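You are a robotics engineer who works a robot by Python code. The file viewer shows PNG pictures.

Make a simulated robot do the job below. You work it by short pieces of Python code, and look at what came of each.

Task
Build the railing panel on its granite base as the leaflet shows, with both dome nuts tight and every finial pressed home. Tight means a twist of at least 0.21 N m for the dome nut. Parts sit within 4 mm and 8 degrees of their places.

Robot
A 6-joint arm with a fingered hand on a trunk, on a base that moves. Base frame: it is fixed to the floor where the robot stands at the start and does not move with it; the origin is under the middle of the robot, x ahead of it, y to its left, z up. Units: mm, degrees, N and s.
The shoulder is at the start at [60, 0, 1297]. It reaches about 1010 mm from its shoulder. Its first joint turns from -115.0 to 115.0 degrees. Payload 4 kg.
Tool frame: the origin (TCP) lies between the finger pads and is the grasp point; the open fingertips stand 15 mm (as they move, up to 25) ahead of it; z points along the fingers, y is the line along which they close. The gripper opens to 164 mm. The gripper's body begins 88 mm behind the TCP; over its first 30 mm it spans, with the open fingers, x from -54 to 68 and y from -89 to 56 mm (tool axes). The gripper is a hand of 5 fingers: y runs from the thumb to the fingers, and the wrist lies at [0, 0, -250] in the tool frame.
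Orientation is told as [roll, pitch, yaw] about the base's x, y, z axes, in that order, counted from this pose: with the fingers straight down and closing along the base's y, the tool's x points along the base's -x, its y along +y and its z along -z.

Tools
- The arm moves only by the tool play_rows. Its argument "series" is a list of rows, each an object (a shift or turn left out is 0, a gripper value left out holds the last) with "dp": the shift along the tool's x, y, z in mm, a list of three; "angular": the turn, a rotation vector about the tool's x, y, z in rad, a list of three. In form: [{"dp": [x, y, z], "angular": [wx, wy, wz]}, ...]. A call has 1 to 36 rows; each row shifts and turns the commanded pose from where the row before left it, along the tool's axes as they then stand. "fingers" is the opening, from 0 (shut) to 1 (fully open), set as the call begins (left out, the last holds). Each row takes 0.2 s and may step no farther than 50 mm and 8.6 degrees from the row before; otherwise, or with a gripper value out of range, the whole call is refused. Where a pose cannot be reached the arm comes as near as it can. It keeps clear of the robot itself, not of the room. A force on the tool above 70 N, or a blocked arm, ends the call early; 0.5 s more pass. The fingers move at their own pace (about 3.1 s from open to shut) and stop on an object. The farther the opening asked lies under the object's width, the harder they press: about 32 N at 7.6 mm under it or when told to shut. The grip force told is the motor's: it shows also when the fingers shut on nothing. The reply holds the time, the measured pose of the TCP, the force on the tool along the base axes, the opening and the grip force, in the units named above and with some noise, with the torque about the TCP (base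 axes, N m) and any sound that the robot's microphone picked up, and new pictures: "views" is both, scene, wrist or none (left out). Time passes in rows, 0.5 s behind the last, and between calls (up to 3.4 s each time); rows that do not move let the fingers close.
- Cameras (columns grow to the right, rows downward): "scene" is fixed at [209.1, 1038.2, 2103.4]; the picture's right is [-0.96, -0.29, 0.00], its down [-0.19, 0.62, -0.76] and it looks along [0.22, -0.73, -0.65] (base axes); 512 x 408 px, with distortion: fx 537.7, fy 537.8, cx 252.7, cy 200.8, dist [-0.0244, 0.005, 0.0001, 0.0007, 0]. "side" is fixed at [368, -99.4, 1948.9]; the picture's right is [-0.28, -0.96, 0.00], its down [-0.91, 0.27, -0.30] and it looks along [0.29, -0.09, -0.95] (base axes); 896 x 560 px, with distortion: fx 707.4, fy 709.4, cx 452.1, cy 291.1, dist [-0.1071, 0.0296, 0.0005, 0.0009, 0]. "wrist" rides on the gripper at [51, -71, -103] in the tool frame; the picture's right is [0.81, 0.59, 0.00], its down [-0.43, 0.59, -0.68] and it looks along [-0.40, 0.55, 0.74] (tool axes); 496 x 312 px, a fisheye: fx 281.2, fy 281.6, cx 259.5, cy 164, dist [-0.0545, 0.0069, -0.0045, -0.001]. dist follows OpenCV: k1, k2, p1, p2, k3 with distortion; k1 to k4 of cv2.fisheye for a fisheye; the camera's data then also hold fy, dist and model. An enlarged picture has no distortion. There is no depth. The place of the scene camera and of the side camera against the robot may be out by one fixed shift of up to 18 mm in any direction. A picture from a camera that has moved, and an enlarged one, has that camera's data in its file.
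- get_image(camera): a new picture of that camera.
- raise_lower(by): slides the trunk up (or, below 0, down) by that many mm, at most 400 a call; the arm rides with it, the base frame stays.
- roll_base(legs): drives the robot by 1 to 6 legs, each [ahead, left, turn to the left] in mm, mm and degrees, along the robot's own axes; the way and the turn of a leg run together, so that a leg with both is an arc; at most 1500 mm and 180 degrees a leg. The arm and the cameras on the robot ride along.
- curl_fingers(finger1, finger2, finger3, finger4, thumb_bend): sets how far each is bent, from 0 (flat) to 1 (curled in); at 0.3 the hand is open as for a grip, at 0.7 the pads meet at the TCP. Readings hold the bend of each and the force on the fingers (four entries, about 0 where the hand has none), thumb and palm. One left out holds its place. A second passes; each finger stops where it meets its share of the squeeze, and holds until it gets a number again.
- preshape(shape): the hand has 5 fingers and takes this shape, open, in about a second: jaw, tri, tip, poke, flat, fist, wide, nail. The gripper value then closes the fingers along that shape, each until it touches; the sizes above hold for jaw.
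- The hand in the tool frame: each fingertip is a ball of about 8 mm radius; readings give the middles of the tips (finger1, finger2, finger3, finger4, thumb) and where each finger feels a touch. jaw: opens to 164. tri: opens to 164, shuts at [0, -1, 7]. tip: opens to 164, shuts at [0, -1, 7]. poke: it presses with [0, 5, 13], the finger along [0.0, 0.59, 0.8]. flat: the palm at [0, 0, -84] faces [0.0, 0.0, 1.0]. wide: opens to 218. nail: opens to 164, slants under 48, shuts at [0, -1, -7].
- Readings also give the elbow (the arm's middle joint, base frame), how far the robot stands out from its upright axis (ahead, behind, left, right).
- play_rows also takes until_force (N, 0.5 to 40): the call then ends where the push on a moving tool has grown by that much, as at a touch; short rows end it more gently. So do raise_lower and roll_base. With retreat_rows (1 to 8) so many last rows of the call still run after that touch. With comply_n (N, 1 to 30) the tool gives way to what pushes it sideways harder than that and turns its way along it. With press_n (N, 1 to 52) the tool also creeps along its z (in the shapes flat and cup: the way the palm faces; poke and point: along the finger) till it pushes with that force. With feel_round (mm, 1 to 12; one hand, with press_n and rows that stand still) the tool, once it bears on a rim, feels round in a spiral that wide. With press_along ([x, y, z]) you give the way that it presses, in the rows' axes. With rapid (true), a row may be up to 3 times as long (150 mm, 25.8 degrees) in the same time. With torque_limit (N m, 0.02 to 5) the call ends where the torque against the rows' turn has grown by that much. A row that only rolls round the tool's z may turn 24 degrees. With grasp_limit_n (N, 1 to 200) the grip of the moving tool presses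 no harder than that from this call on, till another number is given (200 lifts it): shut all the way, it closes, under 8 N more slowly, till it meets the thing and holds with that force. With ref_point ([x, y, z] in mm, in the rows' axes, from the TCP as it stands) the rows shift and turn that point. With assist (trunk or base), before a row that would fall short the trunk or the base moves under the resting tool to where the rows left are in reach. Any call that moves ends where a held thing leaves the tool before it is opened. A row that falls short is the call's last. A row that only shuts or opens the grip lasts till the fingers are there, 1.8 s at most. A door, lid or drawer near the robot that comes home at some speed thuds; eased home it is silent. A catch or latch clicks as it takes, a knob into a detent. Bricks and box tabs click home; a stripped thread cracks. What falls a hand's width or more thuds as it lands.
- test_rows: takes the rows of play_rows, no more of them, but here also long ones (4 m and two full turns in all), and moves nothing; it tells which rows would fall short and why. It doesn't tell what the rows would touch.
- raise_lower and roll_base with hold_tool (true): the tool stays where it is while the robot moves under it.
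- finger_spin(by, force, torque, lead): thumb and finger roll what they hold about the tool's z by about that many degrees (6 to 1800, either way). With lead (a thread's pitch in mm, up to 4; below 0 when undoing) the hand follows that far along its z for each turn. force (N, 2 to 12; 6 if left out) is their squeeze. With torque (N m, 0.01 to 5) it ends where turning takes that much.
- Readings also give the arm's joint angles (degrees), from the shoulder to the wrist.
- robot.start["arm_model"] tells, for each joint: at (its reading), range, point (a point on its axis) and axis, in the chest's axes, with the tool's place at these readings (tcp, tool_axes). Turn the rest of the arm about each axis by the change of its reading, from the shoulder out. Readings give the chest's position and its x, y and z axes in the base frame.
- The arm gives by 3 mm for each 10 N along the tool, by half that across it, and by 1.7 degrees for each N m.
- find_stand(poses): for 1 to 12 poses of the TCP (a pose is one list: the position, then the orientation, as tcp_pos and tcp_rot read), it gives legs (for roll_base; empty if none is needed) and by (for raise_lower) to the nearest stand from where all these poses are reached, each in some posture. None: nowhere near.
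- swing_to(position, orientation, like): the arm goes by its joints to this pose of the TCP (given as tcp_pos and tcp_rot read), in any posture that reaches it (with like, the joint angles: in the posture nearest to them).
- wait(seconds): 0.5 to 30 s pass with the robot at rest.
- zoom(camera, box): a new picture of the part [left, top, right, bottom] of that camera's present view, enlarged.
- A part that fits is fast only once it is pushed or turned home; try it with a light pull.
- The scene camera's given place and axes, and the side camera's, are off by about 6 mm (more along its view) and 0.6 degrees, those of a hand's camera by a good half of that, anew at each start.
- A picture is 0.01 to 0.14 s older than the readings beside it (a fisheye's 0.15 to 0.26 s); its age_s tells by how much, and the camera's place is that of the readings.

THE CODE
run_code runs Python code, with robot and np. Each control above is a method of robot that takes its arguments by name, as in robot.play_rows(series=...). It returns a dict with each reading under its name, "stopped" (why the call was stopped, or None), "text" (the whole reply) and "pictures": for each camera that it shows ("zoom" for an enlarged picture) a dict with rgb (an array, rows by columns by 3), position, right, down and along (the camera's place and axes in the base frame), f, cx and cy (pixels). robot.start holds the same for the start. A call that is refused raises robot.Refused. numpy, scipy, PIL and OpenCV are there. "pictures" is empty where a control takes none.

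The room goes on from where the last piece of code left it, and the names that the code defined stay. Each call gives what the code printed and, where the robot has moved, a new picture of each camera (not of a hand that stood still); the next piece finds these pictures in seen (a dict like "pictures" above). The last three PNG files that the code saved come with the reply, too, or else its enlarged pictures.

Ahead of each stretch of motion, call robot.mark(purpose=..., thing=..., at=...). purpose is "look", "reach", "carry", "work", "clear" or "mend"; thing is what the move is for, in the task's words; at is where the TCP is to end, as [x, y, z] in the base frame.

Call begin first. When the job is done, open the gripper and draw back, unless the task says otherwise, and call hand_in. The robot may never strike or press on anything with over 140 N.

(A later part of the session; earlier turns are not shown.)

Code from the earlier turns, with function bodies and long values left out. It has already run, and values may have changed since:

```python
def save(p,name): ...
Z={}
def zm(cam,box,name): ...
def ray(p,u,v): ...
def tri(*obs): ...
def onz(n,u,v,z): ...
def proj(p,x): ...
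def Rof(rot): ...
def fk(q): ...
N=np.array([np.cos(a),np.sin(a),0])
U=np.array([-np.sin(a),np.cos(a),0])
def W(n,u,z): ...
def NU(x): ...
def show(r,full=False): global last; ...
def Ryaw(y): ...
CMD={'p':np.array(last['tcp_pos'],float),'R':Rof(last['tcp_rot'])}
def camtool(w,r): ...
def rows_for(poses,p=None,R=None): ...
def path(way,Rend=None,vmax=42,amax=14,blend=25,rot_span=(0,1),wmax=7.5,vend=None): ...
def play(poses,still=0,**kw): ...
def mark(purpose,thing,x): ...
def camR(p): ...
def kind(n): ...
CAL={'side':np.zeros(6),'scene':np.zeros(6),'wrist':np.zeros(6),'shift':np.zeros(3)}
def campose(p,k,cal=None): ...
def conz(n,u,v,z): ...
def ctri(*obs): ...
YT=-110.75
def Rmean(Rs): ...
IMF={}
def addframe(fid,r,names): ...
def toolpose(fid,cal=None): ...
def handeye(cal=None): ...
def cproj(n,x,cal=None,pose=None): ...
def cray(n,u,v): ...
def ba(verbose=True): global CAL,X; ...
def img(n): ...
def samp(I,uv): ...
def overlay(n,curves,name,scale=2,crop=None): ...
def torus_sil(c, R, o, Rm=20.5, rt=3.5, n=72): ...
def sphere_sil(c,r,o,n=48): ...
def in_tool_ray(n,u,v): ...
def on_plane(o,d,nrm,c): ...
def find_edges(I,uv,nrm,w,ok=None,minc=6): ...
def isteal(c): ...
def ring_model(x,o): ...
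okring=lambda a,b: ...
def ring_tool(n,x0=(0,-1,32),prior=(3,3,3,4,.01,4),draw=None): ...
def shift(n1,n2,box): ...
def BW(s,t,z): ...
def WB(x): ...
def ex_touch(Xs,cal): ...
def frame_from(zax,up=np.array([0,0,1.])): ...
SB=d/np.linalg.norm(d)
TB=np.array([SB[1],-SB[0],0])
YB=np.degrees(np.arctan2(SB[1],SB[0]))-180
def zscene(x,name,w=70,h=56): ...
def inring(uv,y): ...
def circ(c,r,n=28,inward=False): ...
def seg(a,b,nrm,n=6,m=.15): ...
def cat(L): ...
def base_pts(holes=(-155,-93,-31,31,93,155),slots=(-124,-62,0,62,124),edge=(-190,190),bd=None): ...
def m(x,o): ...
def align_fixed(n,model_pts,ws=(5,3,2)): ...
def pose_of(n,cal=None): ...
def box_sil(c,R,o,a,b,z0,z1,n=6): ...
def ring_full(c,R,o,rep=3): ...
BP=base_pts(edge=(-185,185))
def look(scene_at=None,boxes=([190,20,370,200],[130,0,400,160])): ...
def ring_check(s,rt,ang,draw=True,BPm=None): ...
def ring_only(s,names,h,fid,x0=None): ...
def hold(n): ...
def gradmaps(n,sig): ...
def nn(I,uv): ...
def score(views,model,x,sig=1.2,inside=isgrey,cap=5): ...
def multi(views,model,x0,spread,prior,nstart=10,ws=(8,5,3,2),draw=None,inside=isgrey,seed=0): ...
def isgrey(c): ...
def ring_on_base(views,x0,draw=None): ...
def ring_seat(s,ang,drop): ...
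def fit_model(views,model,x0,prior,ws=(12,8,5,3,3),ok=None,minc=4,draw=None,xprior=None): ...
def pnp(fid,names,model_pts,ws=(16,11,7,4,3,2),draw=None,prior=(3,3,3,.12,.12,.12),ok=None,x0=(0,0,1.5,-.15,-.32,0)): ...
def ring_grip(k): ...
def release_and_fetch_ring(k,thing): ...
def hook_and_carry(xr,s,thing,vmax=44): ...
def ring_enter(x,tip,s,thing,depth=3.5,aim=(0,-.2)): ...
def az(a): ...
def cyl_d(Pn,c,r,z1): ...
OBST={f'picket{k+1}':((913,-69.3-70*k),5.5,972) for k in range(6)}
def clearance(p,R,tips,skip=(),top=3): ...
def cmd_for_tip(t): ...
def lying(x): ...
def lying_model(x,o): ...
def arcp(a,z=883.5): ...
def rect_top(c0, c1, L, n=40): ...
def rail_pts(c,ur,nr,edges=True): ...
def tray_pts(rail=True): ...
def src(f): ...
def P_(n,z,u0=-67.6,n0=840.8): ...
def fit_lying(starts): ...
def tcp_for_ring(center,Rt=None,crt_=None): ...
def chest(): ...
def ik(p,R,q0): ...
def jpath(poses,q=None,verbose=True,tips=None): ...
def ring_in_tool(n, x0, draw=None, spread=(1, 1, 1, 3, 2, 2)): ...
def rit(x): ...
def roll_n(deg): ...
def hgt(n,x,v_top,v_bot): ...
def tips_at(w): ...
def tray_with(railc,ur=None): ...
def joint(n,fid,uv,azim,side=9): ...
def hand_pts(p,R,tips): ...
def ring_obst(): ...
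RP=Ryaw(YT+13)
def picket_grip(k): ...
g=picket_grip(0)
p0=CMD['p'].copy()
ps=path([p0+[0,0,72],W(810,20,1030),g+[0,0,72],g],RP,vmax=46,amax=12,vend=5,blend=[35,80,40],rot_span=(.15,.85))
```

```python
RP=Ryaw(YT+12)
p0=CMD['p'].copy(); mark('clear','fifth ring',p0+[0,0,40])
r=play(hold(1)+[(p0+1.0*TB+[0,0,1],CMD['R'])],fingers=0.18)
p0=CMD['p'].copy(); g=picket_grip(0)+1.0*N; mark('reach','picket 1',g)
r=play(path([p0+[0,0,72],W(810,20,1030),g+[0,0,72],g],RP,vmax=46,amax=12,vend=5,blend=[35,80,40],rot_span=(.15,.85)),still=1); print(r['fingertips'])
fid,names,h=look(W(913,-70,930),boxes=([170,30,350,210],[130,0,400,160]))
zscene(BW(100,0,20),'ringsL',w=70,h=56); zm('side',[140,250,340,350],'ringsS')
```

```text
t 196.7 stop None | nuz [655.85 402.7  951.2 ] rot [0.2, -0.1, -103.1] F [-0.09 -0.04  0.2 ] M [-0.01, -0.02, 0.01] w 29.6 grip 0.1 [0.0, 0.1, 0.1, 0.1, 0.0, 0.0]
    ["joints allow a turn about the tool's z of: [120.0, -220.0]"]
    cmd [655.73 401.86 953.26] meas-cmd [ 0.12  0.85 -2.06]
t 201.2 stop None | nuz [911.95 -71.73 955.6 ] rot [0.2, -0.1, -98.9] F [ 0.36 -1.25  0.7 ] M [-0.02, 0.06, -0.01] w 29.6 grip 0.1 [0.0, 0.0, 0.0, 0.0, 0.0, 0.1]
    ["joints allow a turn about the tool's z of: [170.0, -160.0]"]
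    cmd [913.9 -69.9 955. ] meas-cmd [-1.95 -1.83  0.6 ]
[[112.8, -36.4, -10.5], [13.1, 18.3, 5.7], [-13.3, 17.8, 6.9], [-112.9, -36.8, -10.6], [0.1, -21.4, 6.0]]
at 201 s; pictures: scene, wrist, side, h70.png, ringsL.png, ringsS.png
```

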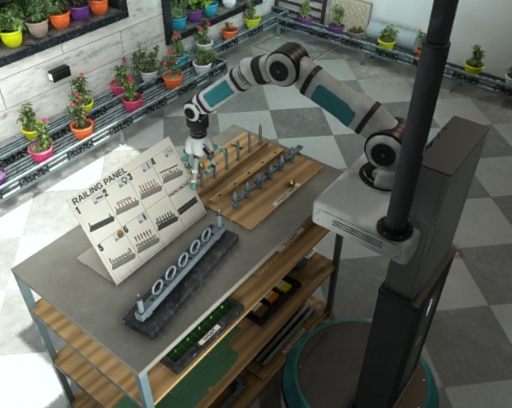

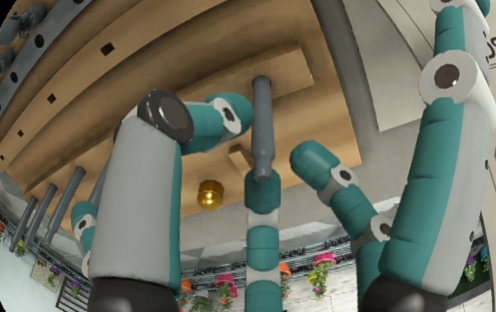

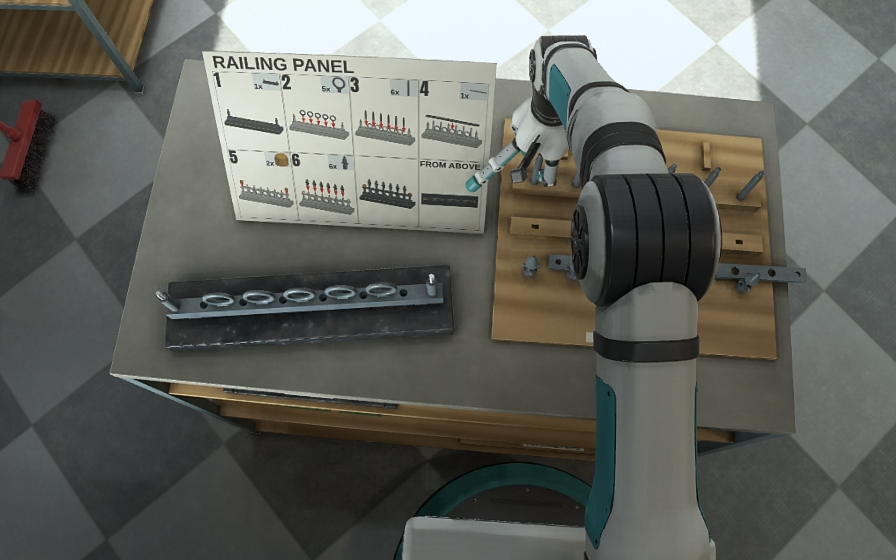

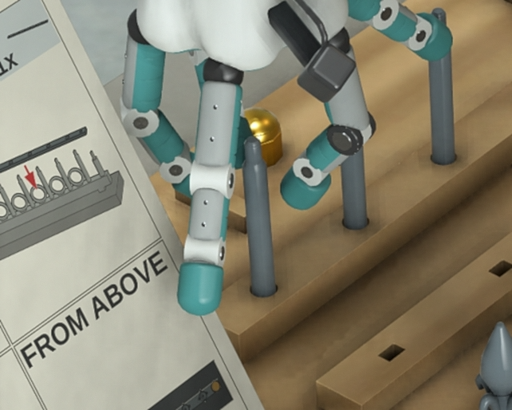

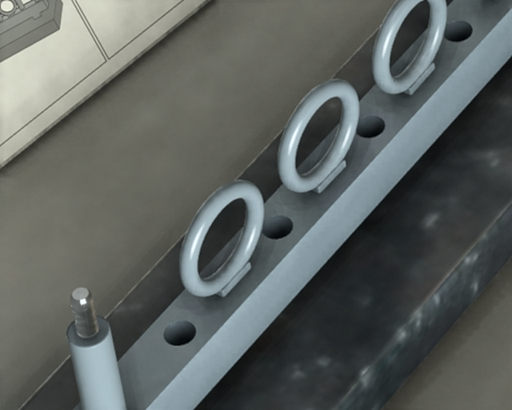

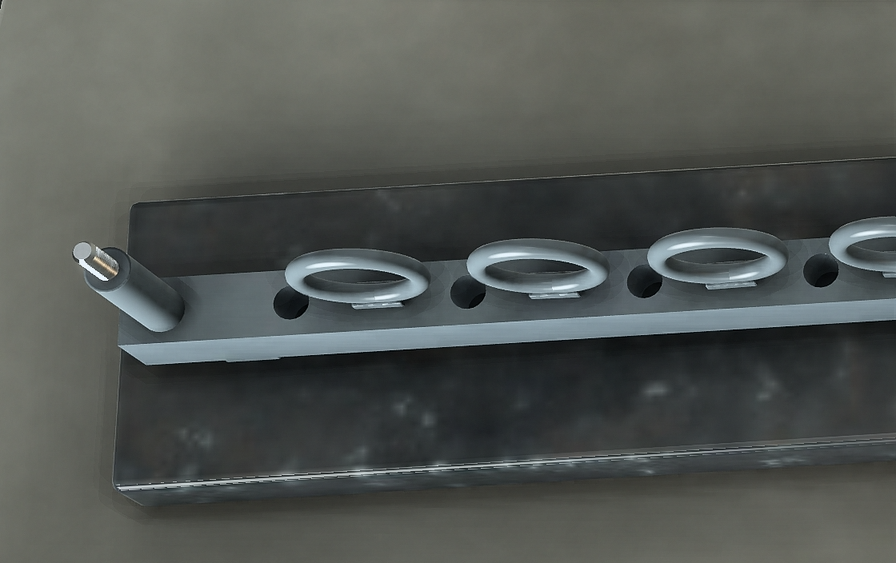

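```python
TSH=-0.6*N-0.7*U
def tray_model():
    L=rect_top(X['ringblock corner']+TSH,X['rb FL']+TSH,420)+rect_top(X['pb NL']+TSH,X['pb FL']+TSH,420)
    return cat(L)
TP=tray_model()
def cyl_sil(a,b,r,o,n=24):
    d=(b-a)/np.linalg.norm(b-a); P=[];Nn=[]
    for t in np.linspace(0,1,n):
        c=a+(b-a)*t; v=o-c; v-=d*(v@d); D=np.linalg.norm(v); v/=D; w=np.cross(d,v); cs=r/D; sn=np.sqrt(1-cs*cs)
        for sg in (1,-1): e=cs*v+sg*sn*w; P.append(c+r*e); Nn.append(e)
    return np.array(P),np.array(Nn)
def circ3(c,d,r,n=24):
    d=d/np.linalg.norm(d); a=np.cross(d,[1,0,0.]); a/=np.linalg.norm(a); b=np.cross(d,a)
    E=np.array([np.cos(t)*a+np.sin(t)*b for t in np.linspace(0,2*np.pi,n,endpoint=False)]); return c+r*E,E
p,R=pnp(fid,names,TP,x0=(0,0,0,0,0,0),prior=(3,3,3,.2,.2,.2),draw=['o1.png','o2.png']); print('tool',NU(p))
align_fixed(h,TP)
def pk_tray(x,o):
    a=W(x[0],x[1],885); b=W(x[2],x[3],950); return cyl_sil(a,b,x[4],o)
x,i=fit_model([names[0],h],pk_tray,[912.7,-70.1,912.7,-70.1,5.8],[1,1,2,2,.5],ws=(8,5,3,2),ok=lambda a,b:isgrey(a),draw=['o2.png','o3.png']); print(x,i)
print('picket in tool',R.T@(W(x[2],x[3],950)-p))
```

```text
f70 pnp d [0.09 0.99 0.84] [0.02 0.03 0.04] [16, 45] 0.29 [0.3  0.27 0.36]
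tool [912.01 -70.2  957.2 ]
h70 shift [0.91 0.31] [67] 0.45
[912.06 -70.18 911.9  -70.15   5.95] {'n': [26, 48], 'med': 0.08, 'sd': array([0.34, 0.21, 0.34, 0.2 , 0.07])}
picket in tool [ 0.08 -0.12  7.2 ]
at 201 s; pictures: o1.png, o2.png, o3.png
```

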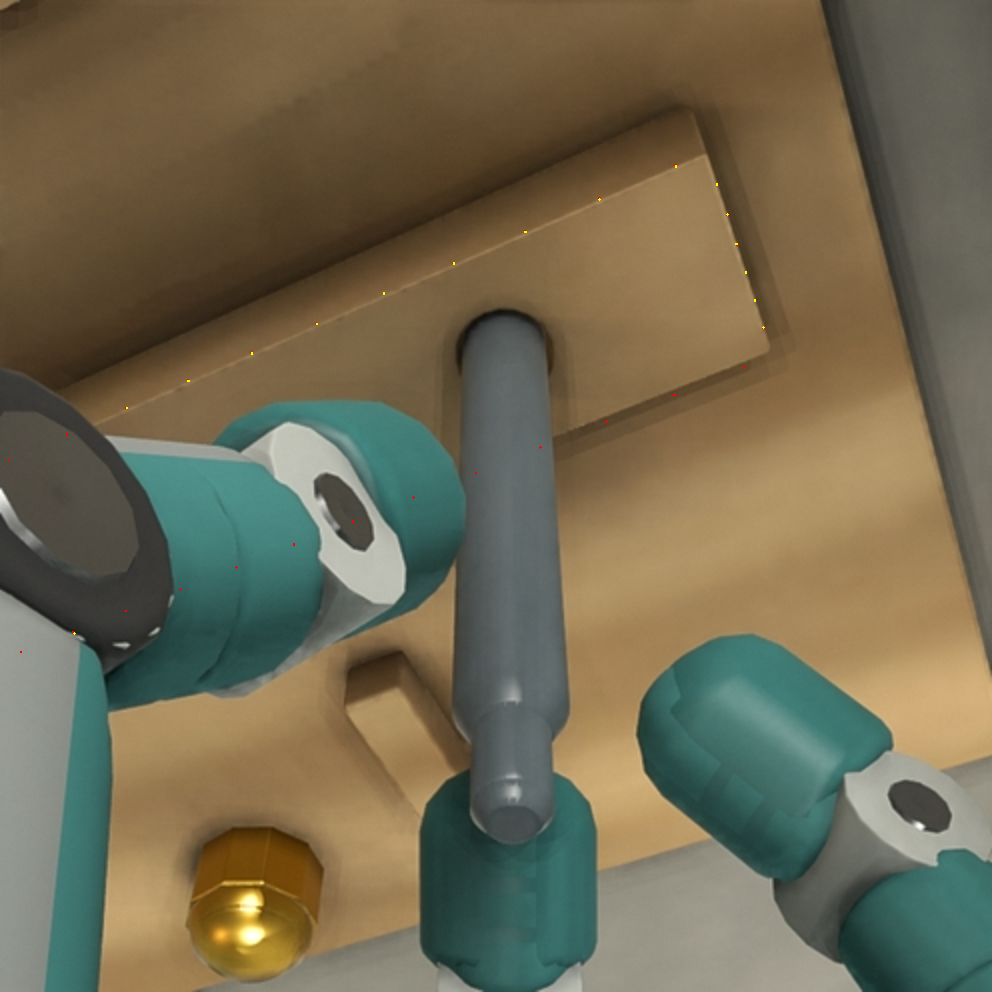

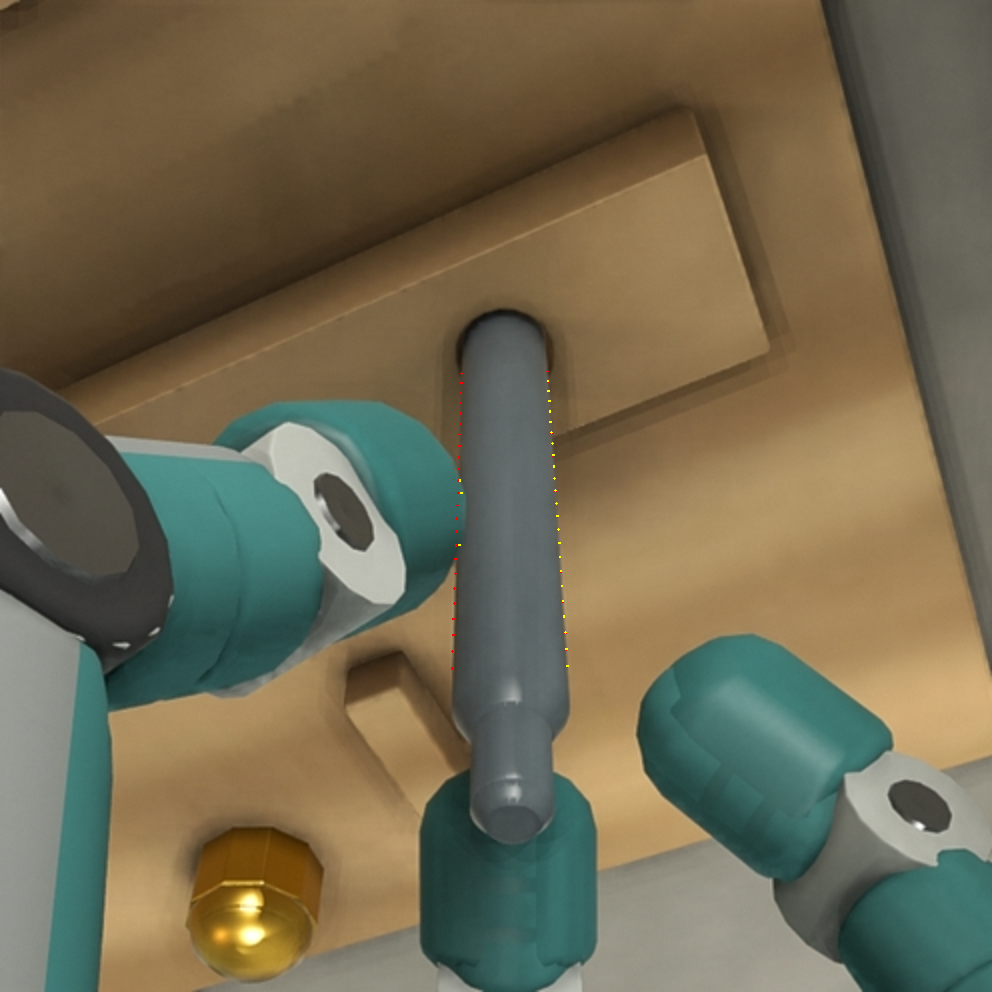

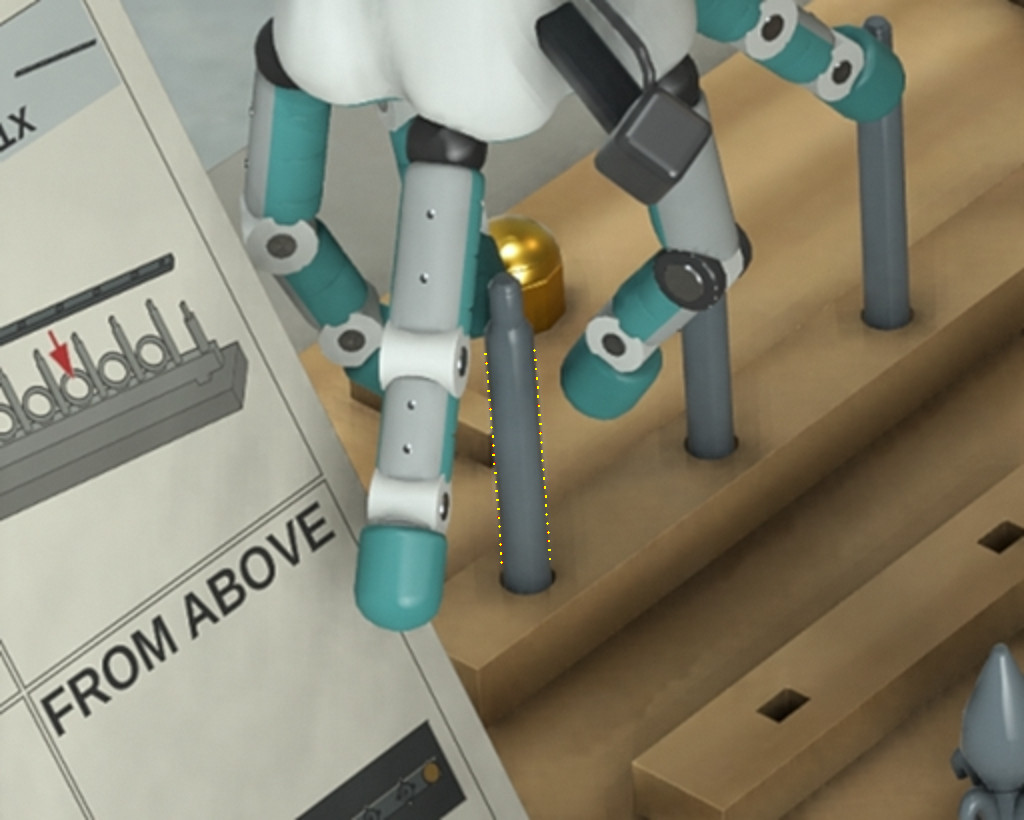

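```python
r=play(hold(3),fingers=0.0,grasp_limit_n=9); print(r['fingertips'],r.get('touch'))
zm('wrist',[170,30,350,210],'pk0')
```

```text
t 203.3 stop None | nuz [911.88 -71.54 955.7 ] rot [0.2, -0.2, -98.9] F [-0.44  0.05 -0.2 ] M [-0.02, -0.03, 0.0] w 8.0 grip 9.7 [0.0, 4.9, 5.0, 0.1, 7.7, 0.1]
    ['mean force: [-0.08, -0.09, 0.38]', 'touch: [-, [3.9, 4.4, 6.5], [-2.3, 3.9, 7.4], -, [0.4, -6.4, 5.6]]', "joints allow a turn about the tool's z of: [170.0, -160.0]"]
    cmd [913.9 -69.9 955. ] meas-cmd [-2.02 -1.64  0.7 ]
[[99.0, -32.3, -0.8], [7.3, 9.7, 7.8], [-5.4, 7.5, 7.7], [-98.9, -32.1, -0.7], [-0.1, -11.9, 5.9]] [None, [3.9, 4.4, 6.5], [-2.3, 3.9, 7.4], None, [0.4, -6.4, 5.6]]
at 203 s; pictures: scene, wrist, side, pk0.png
```

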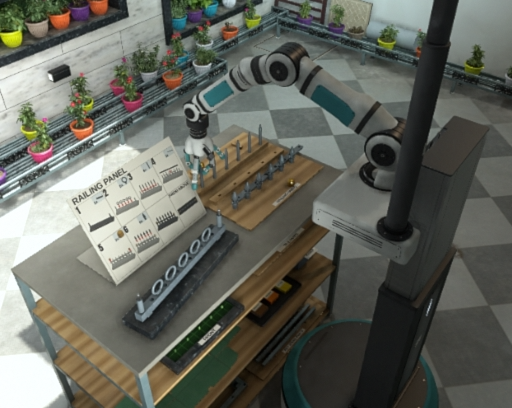

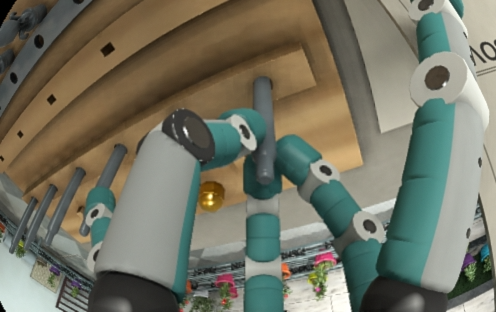

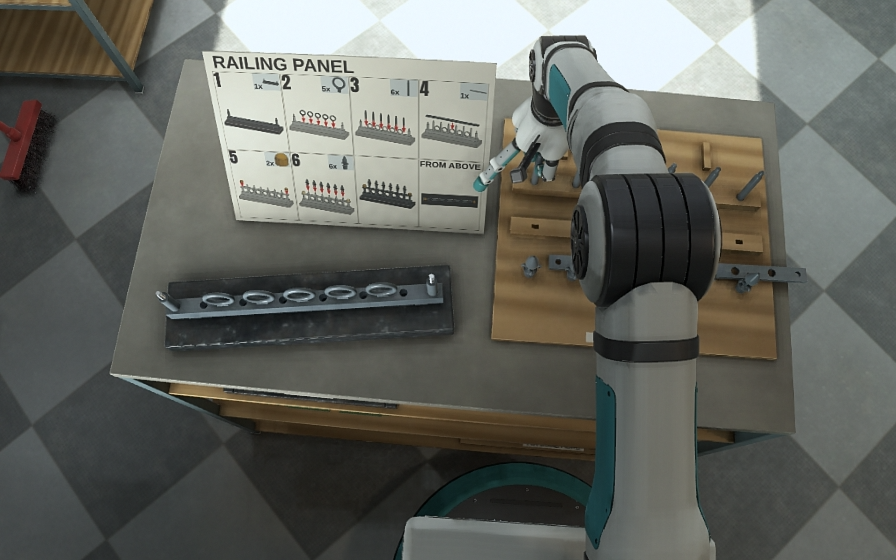

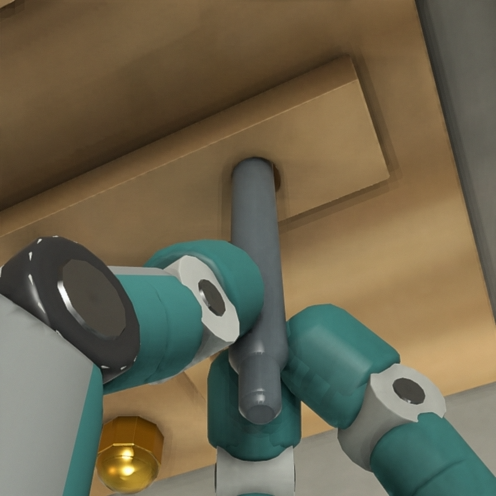

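```python
HELD=[]
_hp=hand_pts
def hand_pts(p,R,tips):
    P,r_=_hp(p,R,tips)
    if HELD: P=np.vstack([P,[p+R@np.array(q) for q,_ in HELD]]); r_=np.r_[r_,[a for _,a in HELD]]
    return P,r_
PK_HELD=[((0,0,z),6) for z in np.linspace(-10,92,18)]
def minclear(poses,tips,skip=()):
    return min((clearance(p_,R_,tips,skip=skip)[0][::-1]+(k,) for k,(p_,R_) in enumerate(poses)))
def carry_picket(k,s,hover=45,go=True):
    global HELD
    tgt=BW(s,0,hover+97.5); p0=CMD['p'].copy(); R_=CMD['R'].copy(); n0,u0,_=NU(p0)
    lift=[(p0+[0,0,z],R_) for z in (2.5,7,13,20,29)]
    via=W(815,min(u0+75,20),1085)
    CMD['p']=lift[-1][0].copy(); ps=path([p0+[0,0,85],via,tgt+22*TB+[0,0,32],tgt],Ryaw(YB),vmax=42,amax=12,vend=5,blend=[35,70,28],rot_span=(.15,.85)); CMD['p']=p0
    HELD=PK_HELD; OBST.pop(f'picket{k+1}',None); print(len(lift+ps),'least clearance',minclear(lift+ps,last['fingertips'])); HELD=[]
    if go:
        mark('carry',f'picket {k+1}',BW(s,0,59.5)); return play(lift+ps,still=1)
    return lift+ps
ps=carry_picket(0,155,go=False); HELD=PK_HELD
for p_,R_ in ps: print(NU(p_).round(0),clearance(p_,R_,last['fingertips'],top=2))
HELD=[]
print(robot.test_rows(series=rows_for(ps))['text'])
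```

```text
27 least clearance (8.9, 'picket2', 0)
[914. -70. 958.] [('picket2', 8.9), ('leaflet', 9.4)]
[914. -70. 962.] [('picket2', 11.2), ('leaflet', 11.6)]
[914. -70. 968.] [('picket2', 14.2), ('leaflet', 14.6)]
[914. -70. 975.] [('picket2', 17.9), ('leaflet', 18.2)]
[914. -70. 984.] [('picket2', 22.5), ('leaflet', 22.7)]
[914. -70. 992.] [('leaflet', 26.7), ('picket2', 26.8)]
[ 914.  -70. 1011.] [('leaflet', 26.8), ('picket2', 40.4)]
[ 904.  -62. 1039.] [('leaflet', 24.2), ('picket2', 63.8)]
[ 876.  -41. 1057.] [('leaflet', 39.1), ('picket2', 86.5)]
[ 847.  -17. 1070.] [('leaflet', 41.7), ('fin1c', 103.1)]
[ 821.   12. 1080.] [('leaflet', 62.7), ('postR', 107.1)]
[ 802.   47. 1085.] [('leaflet', 82.0), ('postR', 96.4)]
[ 789.   85. 1086.] [('postR', 77.4), ('leaflet', 94.4)]
[ 776.  123. 1087.] [('postR', 74.8), ('ring-124_1', 86.5)]
[ 763.  161. 1087.] [('ring-124_2', 72.3), ('ring-124_1', 74.3)]
[ 751.  199. 1088.] [('ring-62_1', 69.5), ('ring-124_3', 70.2)]
[ 738.  237. 1088.] [('ring-62_2', 59.8), ('ring-62_3', 61.8)]
[ 725.  274. 1089.] [('ring0_2', 54.4), ('ring0_1', 55.9)]
[ 713.  312. 1090.] [('ring0_3', 52.0), ('ring0_2', 53.1)]
[ 701.  347. 1090.] [('ring62_2', 42.5), ('ring62_3', 47.4)]
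[ 691.  378. 1091.] [('ring124_1', 45.2), ('ring62_3', 45.8)]
[ 682.  403. 1091.] [('ring124_2', 36.0), ('ring124_1', 40.9)]
[ 674.  424. 1089.] [('ring124_2', 34.7), ('ring124_3', 35.8)]
[ 664.  433. 1079.] [('ring124_3', 26.1), ('ring124_2', 29.8)]
[ 656.  434. 1069.] [('ring124_3', 16.7), ('ring124_4', 23.3)]
[ 651.  434. 1062.] [('ring124_3', 11.4), ('ring124_4', 16.4)]
[ 650.  434. 1060.] [('ring124_3', 9.9), ('ring124_4', 13.8)]
every row is in reach
fingertips at the last pose, as now bent (base frame): [[752.0, 282.0, 1058.0], [771.0, 183.0, 1051.0], [767.0, 170.0, 1051.0], [707.0, 90.0, 1058.0], [749.0, 181.0, 1052.0]]
at 203 s; pictures: scene, wrist, side
```

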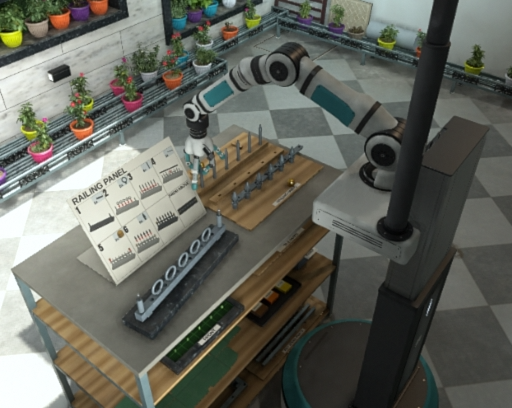

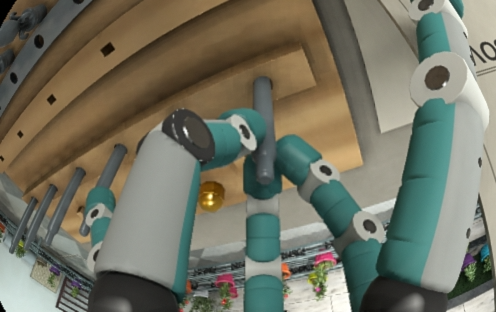

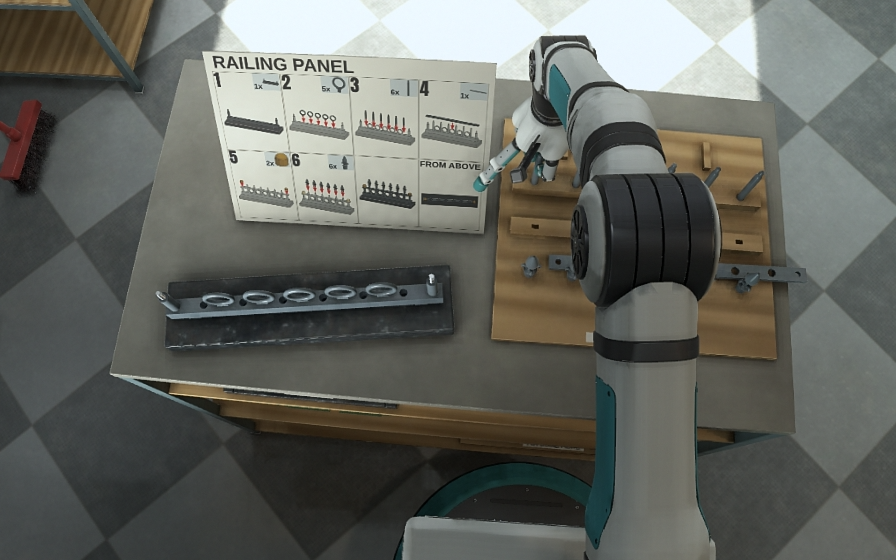

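```python
r=carry_picket(0,155,hover=38); print(r['fingertips'])
fid,names,h=look(BW(155,0,45),boxes=([190,0,370,180],[130,0,400,160]))
zm('side',[130,250,270,340],'pkS')
```

```text
27 least clearance (7.5, 'ring124_4', 26)
t 209.2 stop None | nuz [ 650.19  435.08 1051.1 ] rot [0.1, -0.2, -102.9] F [-0.39 -0.68 -1.4 ] M [0.01, 0.01, -0.04] w 8.0 grip 9.1 [0.1, 4.7, 4.6, 0.0, 7.3, 0.1]
    ['touch: [-, [3.7, 4.4, 7.2], [-3.4, 4.0, 5.8], -, [0.5, -5.5, 6.3]]', "joints allow a turn about the tool's z of: [120.0, -220.0]"]
    cmd [ 649.52  433.59 1052.51] meas-cmd [ 0.67  1.5  -1.41]
[[88.7, -29.3, 5.7], [7.3, 9.7, 7.8], [-5.4, 7.5, 7.7], [-89.3, -29.0, 5.2], [-0.1, -11.9, 5.9]]
at 209 s; pictures: scene, wrist, side, w71_1.png, h71.png, pkS.png
```

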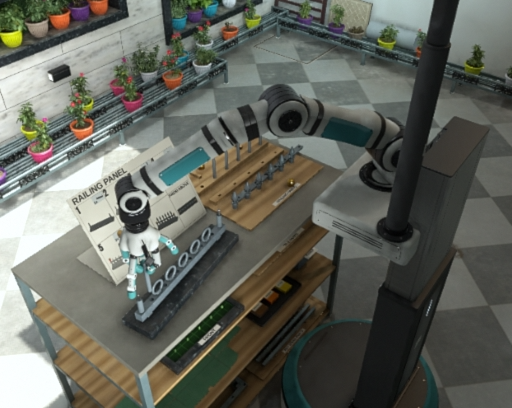

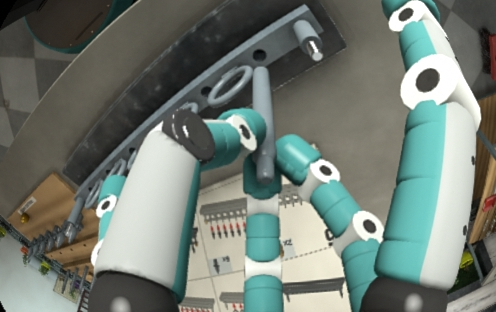

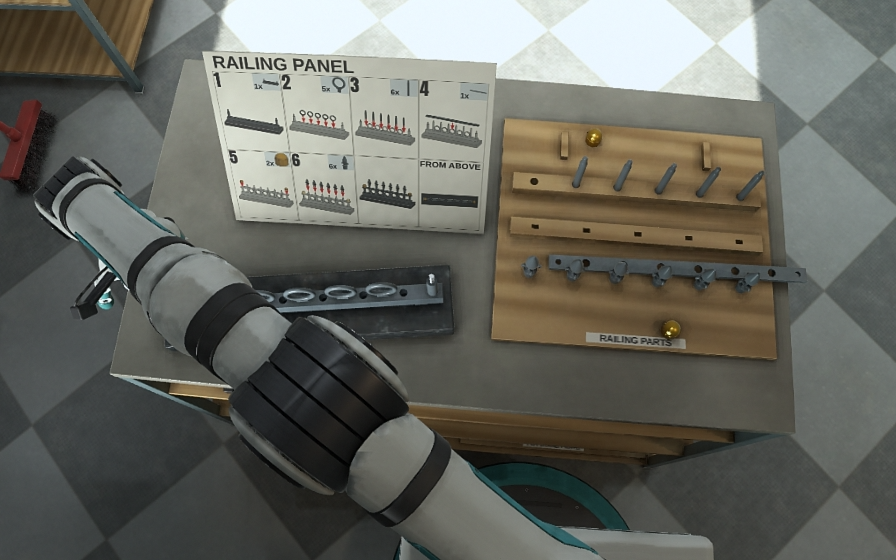

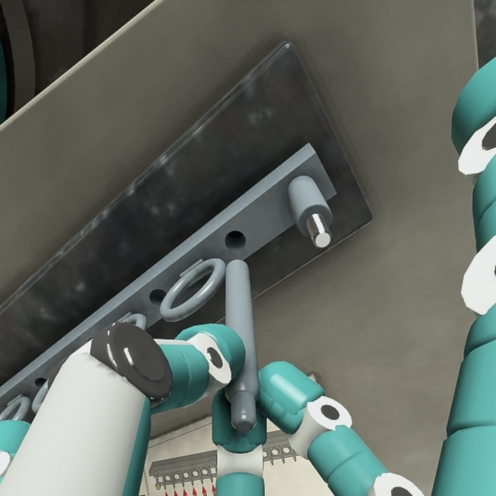

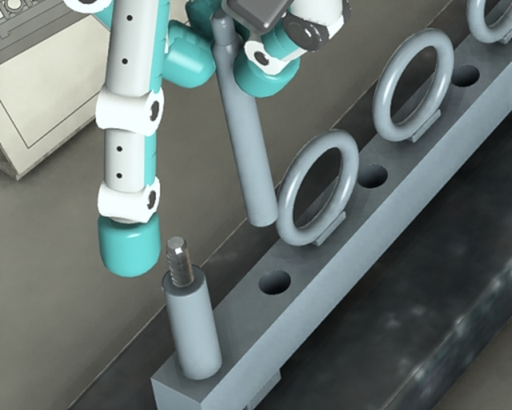

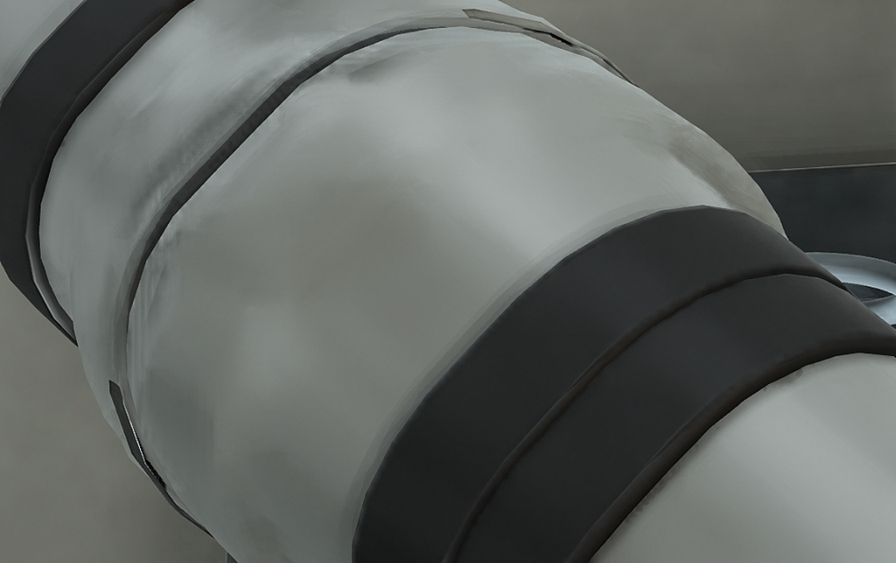

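```python
zm('wrist',[218,25,304,111],'wz'); IMF['wz']=fid
CAL[fid]=np.r_[0,0,0,0,-.3,0]
p,R=pnp(fid,names+['wz'],BP); align_fixed(h,BP); print('tool in B',WB(p),'cmd',WB(CMD['p']))
def arc_end(c,d,r,o,n=15,far=False,span=75):
    v=o-c; v-=d*(v@d); v/=np.linalg.norm(v); w=np.cross(d,v)
    if far: v=-v
    E=np.array([np.cos(t)*v+np.sin(t)*w for t in np.radians(np.linspace(-span,span,n))]); return c+r*E,E
def rod_sil(b,d,o,R0=5.95,L=111.5,fil=1.0):
    # body sides, rounded foot, rounded tip
    out=[cyl_sil(b+3*d,b+80*d,R0,o,n=30)]
    for cc,rr,f,far,rep in ((b+fil*d,R0-fil,fil,False,3),(b+(L-1.6)*d,4-1.6,1.6,True,1)):
        P,E=arc_end(cc,d,rr,o,far=far); Q=[];Nn=[]
        for q,e in zip(P,E):
            v=(o-q)/np.linalg.norm(o-q); nn_=e*(v@d)-d*(v@e); nn_/=np.linalg.norm(nn_); Q.append(q+f*nn_); Nn.append(nn_)
        out+=[(np.array(Q),np.array(Nn))]*rep
    out.append(cyl_sil(b+(L-9)*d,b+(L-2.5)*d,4,o,n=5))
    return cat(out)
def pk_axis(x):
    d=np.array([0,0,1.])+np.tan(np.radians(x[3]))*SB+np.tan(np.radians(x[4]))*TB; return BW(*x[:3]),d/np.linalg.norm(d)
def pk_model(x,o):
    b,d=pk_axis(x); return rod_sil(b,d,o,L=x[5])
x0=np.r_[WB(p+R@np.array([0,1,97.5])),0,0,111.5]
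x,i=multi(['wz',names[0],h],pk_model,x0,[1,1,1.5,.6,.6,.5],[3,3,4,2,2,4],draw=['o1.png','o2.png','o3.png']); print(x,i)
b,d=pk_axis(x); print('foot in tool',R.T@(b-p),'grip in tool',R.T@(b+91*d-p))
```

```text
f71 pnp d [-0.47 -0.58  1.99] [-0.13 -0.32 -0.07] [99, 185, 57] 0.25 [0.29 0.19 0.37]
h71 shift [0.3 0.1] [154] 0.28
tool in B [156.14   0.32 136.85] cmd [155.    0.  135.5]
[155.85   0.27  40.62   1.07  -0.86 109.47] {'n': [53, 47, 60], 'med': 0.42, 'sd': array([0.11, 0.17, 0.39, 0.21, 0.29, 0.75]), 'score': [np.float64(1.37), np.float64(1.36), np.float64(1.36), np.float64(1.34), np.float64(1.34)]}
foot in tool [ 0.21 -0.78 96.22] grip in tool [ 1.43 -1.47  5.24]
at 209 s; pictures: o1.png, o2.png, o3.png
```

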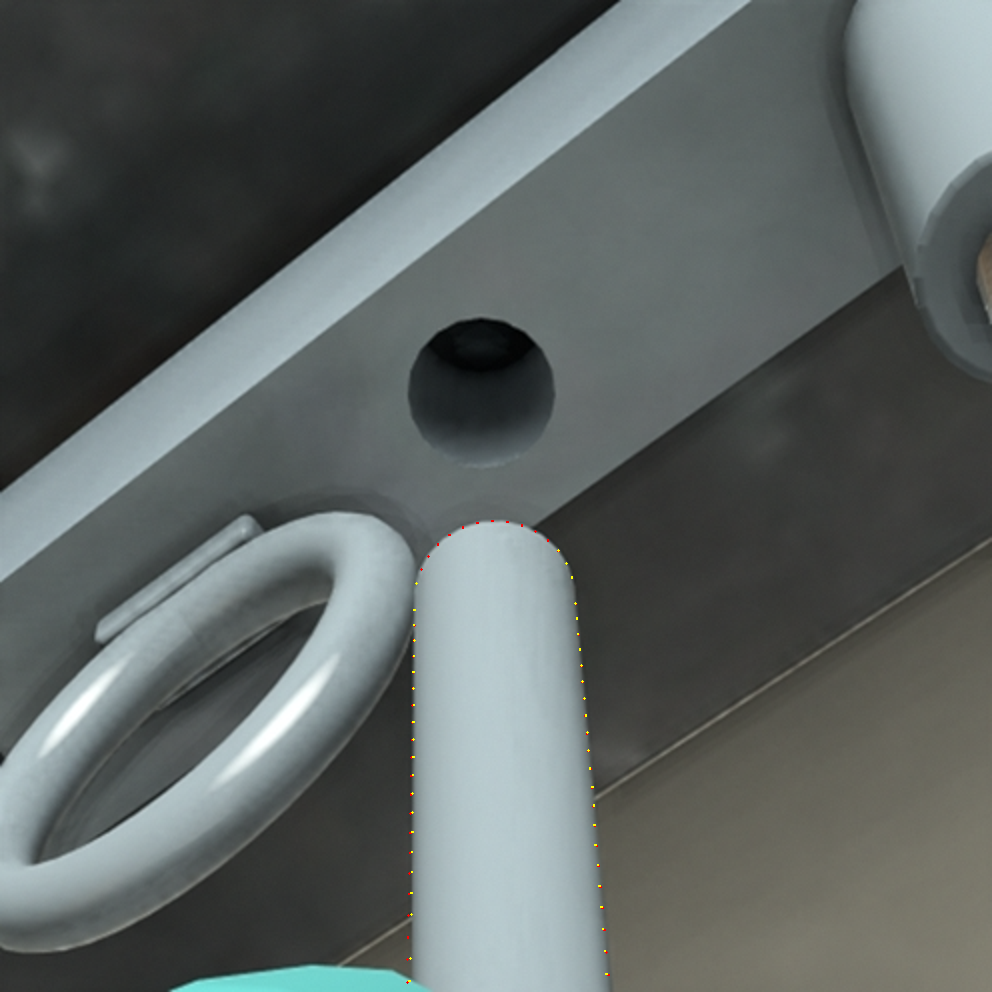

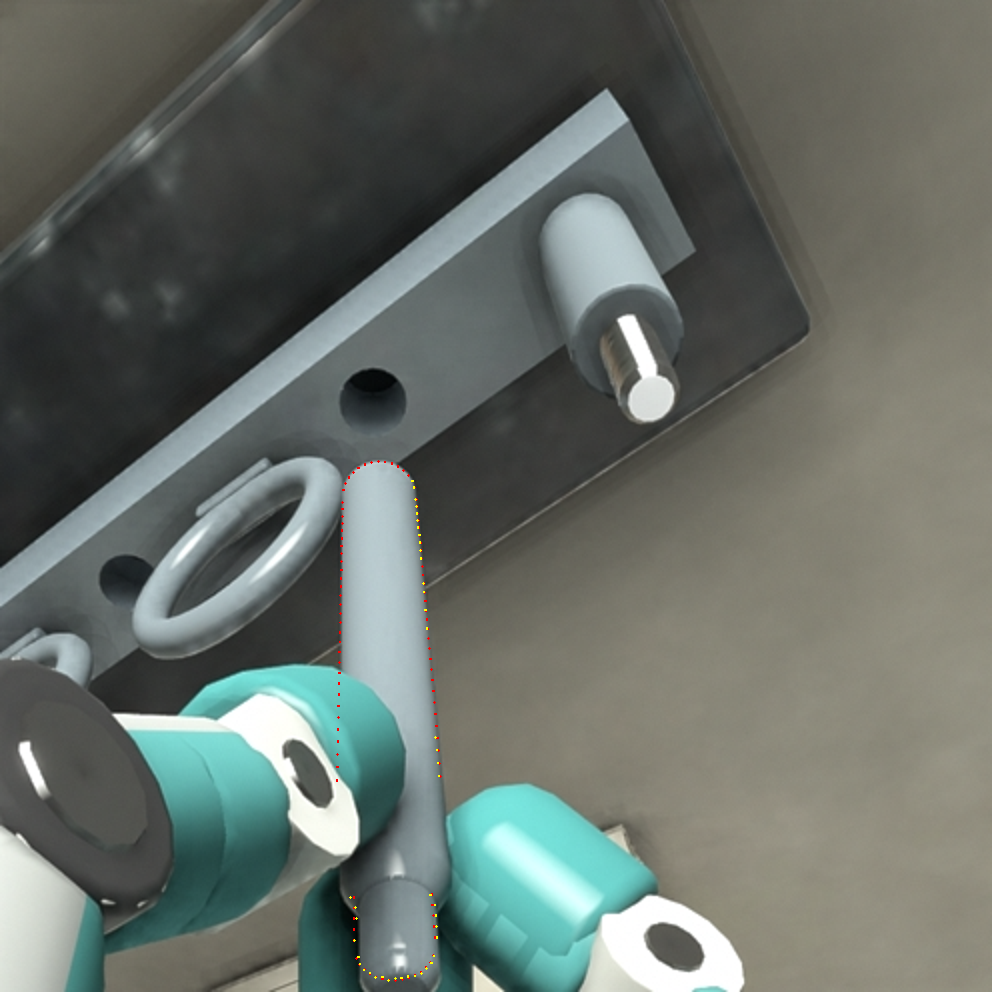

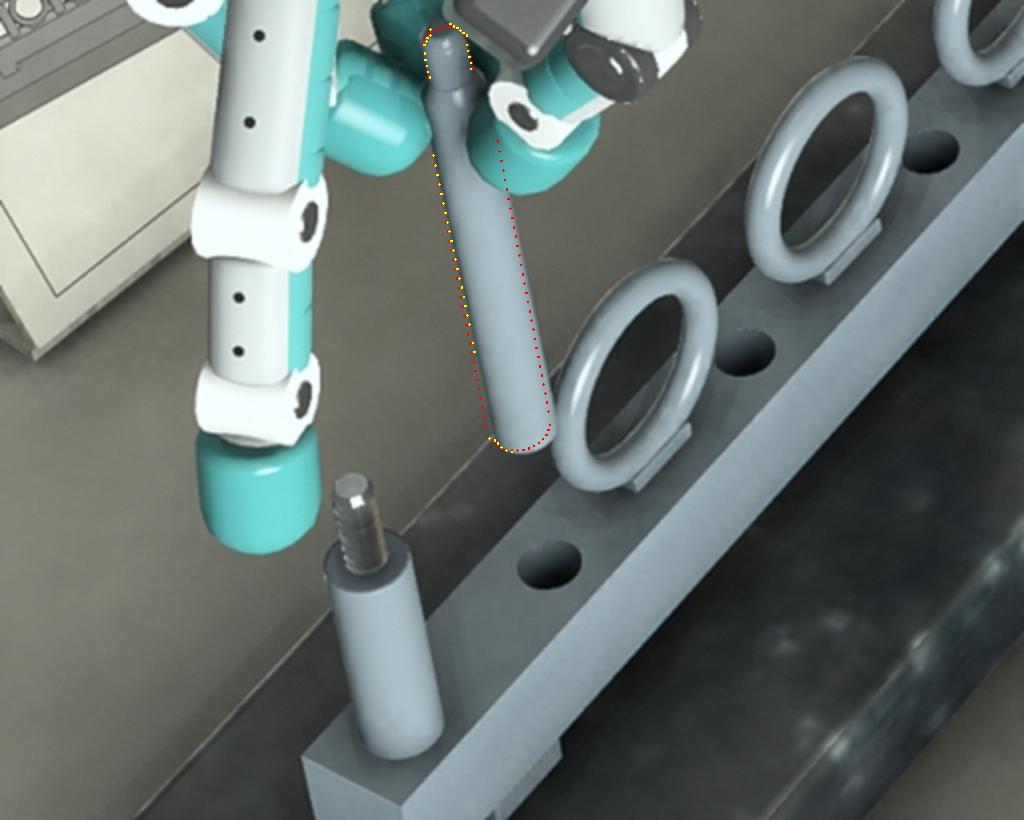

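```python
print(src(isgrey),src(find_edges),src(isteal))
zm('wrist',[200,70,330,200],'wt'); IMF['wt']=fid
def ispk(c): return ~isteal(c)&(c[...,2]>=c[...,0]+4)
x,i=multi(['wz','wt',h],pk_model,x0,[1,1,1.5,.6,.6,.5],[3,3,4,2,2,4],draw=['o1.png','o2.png','o3.png'],inside=ispk); print(x,i)
b,d=pk_axis(x); print('foot in tool',R.T@(b-p),'grip in tool',R.T@(b+91*d-p))
```

```text
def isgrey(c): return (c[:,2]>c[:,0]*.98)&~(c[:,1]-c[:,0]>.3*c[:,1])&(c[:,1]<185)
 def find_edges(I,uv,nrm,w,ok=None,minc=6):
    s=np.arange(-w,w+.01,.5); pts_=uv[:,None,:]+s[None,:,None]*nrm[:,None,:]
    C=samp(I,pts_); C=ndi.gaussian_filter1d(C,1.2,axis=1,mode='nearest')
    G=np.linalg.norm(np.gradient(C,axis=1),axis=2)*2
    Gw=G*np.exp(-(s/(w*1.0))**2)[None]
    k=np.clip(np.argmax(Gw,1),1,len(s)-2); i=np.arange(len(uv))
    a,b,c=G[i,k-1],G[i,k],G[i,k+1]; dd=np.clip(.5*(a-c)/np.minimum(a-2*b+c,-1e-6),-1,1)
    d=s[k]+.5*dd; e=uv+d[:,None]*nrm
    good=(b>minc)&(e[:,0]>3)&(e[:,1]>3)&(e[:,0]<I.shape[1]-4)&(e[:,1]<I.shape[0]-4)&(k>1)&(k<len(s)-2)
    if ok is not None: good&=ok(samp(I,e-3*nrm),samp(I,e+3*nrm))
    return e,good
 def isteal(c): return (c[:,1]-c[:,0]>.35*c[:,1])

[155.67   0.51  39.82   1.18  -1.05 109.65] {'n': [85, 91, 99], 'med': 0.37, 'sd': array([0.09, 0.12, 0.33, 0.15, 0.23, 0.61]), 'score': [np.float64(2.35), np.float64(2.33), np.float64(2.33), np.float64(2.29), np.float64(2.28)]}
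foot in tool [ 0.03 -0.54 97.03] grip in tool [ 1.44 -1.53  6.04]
at 209 s; pictures: o1.png, o2.png, o3.png
```

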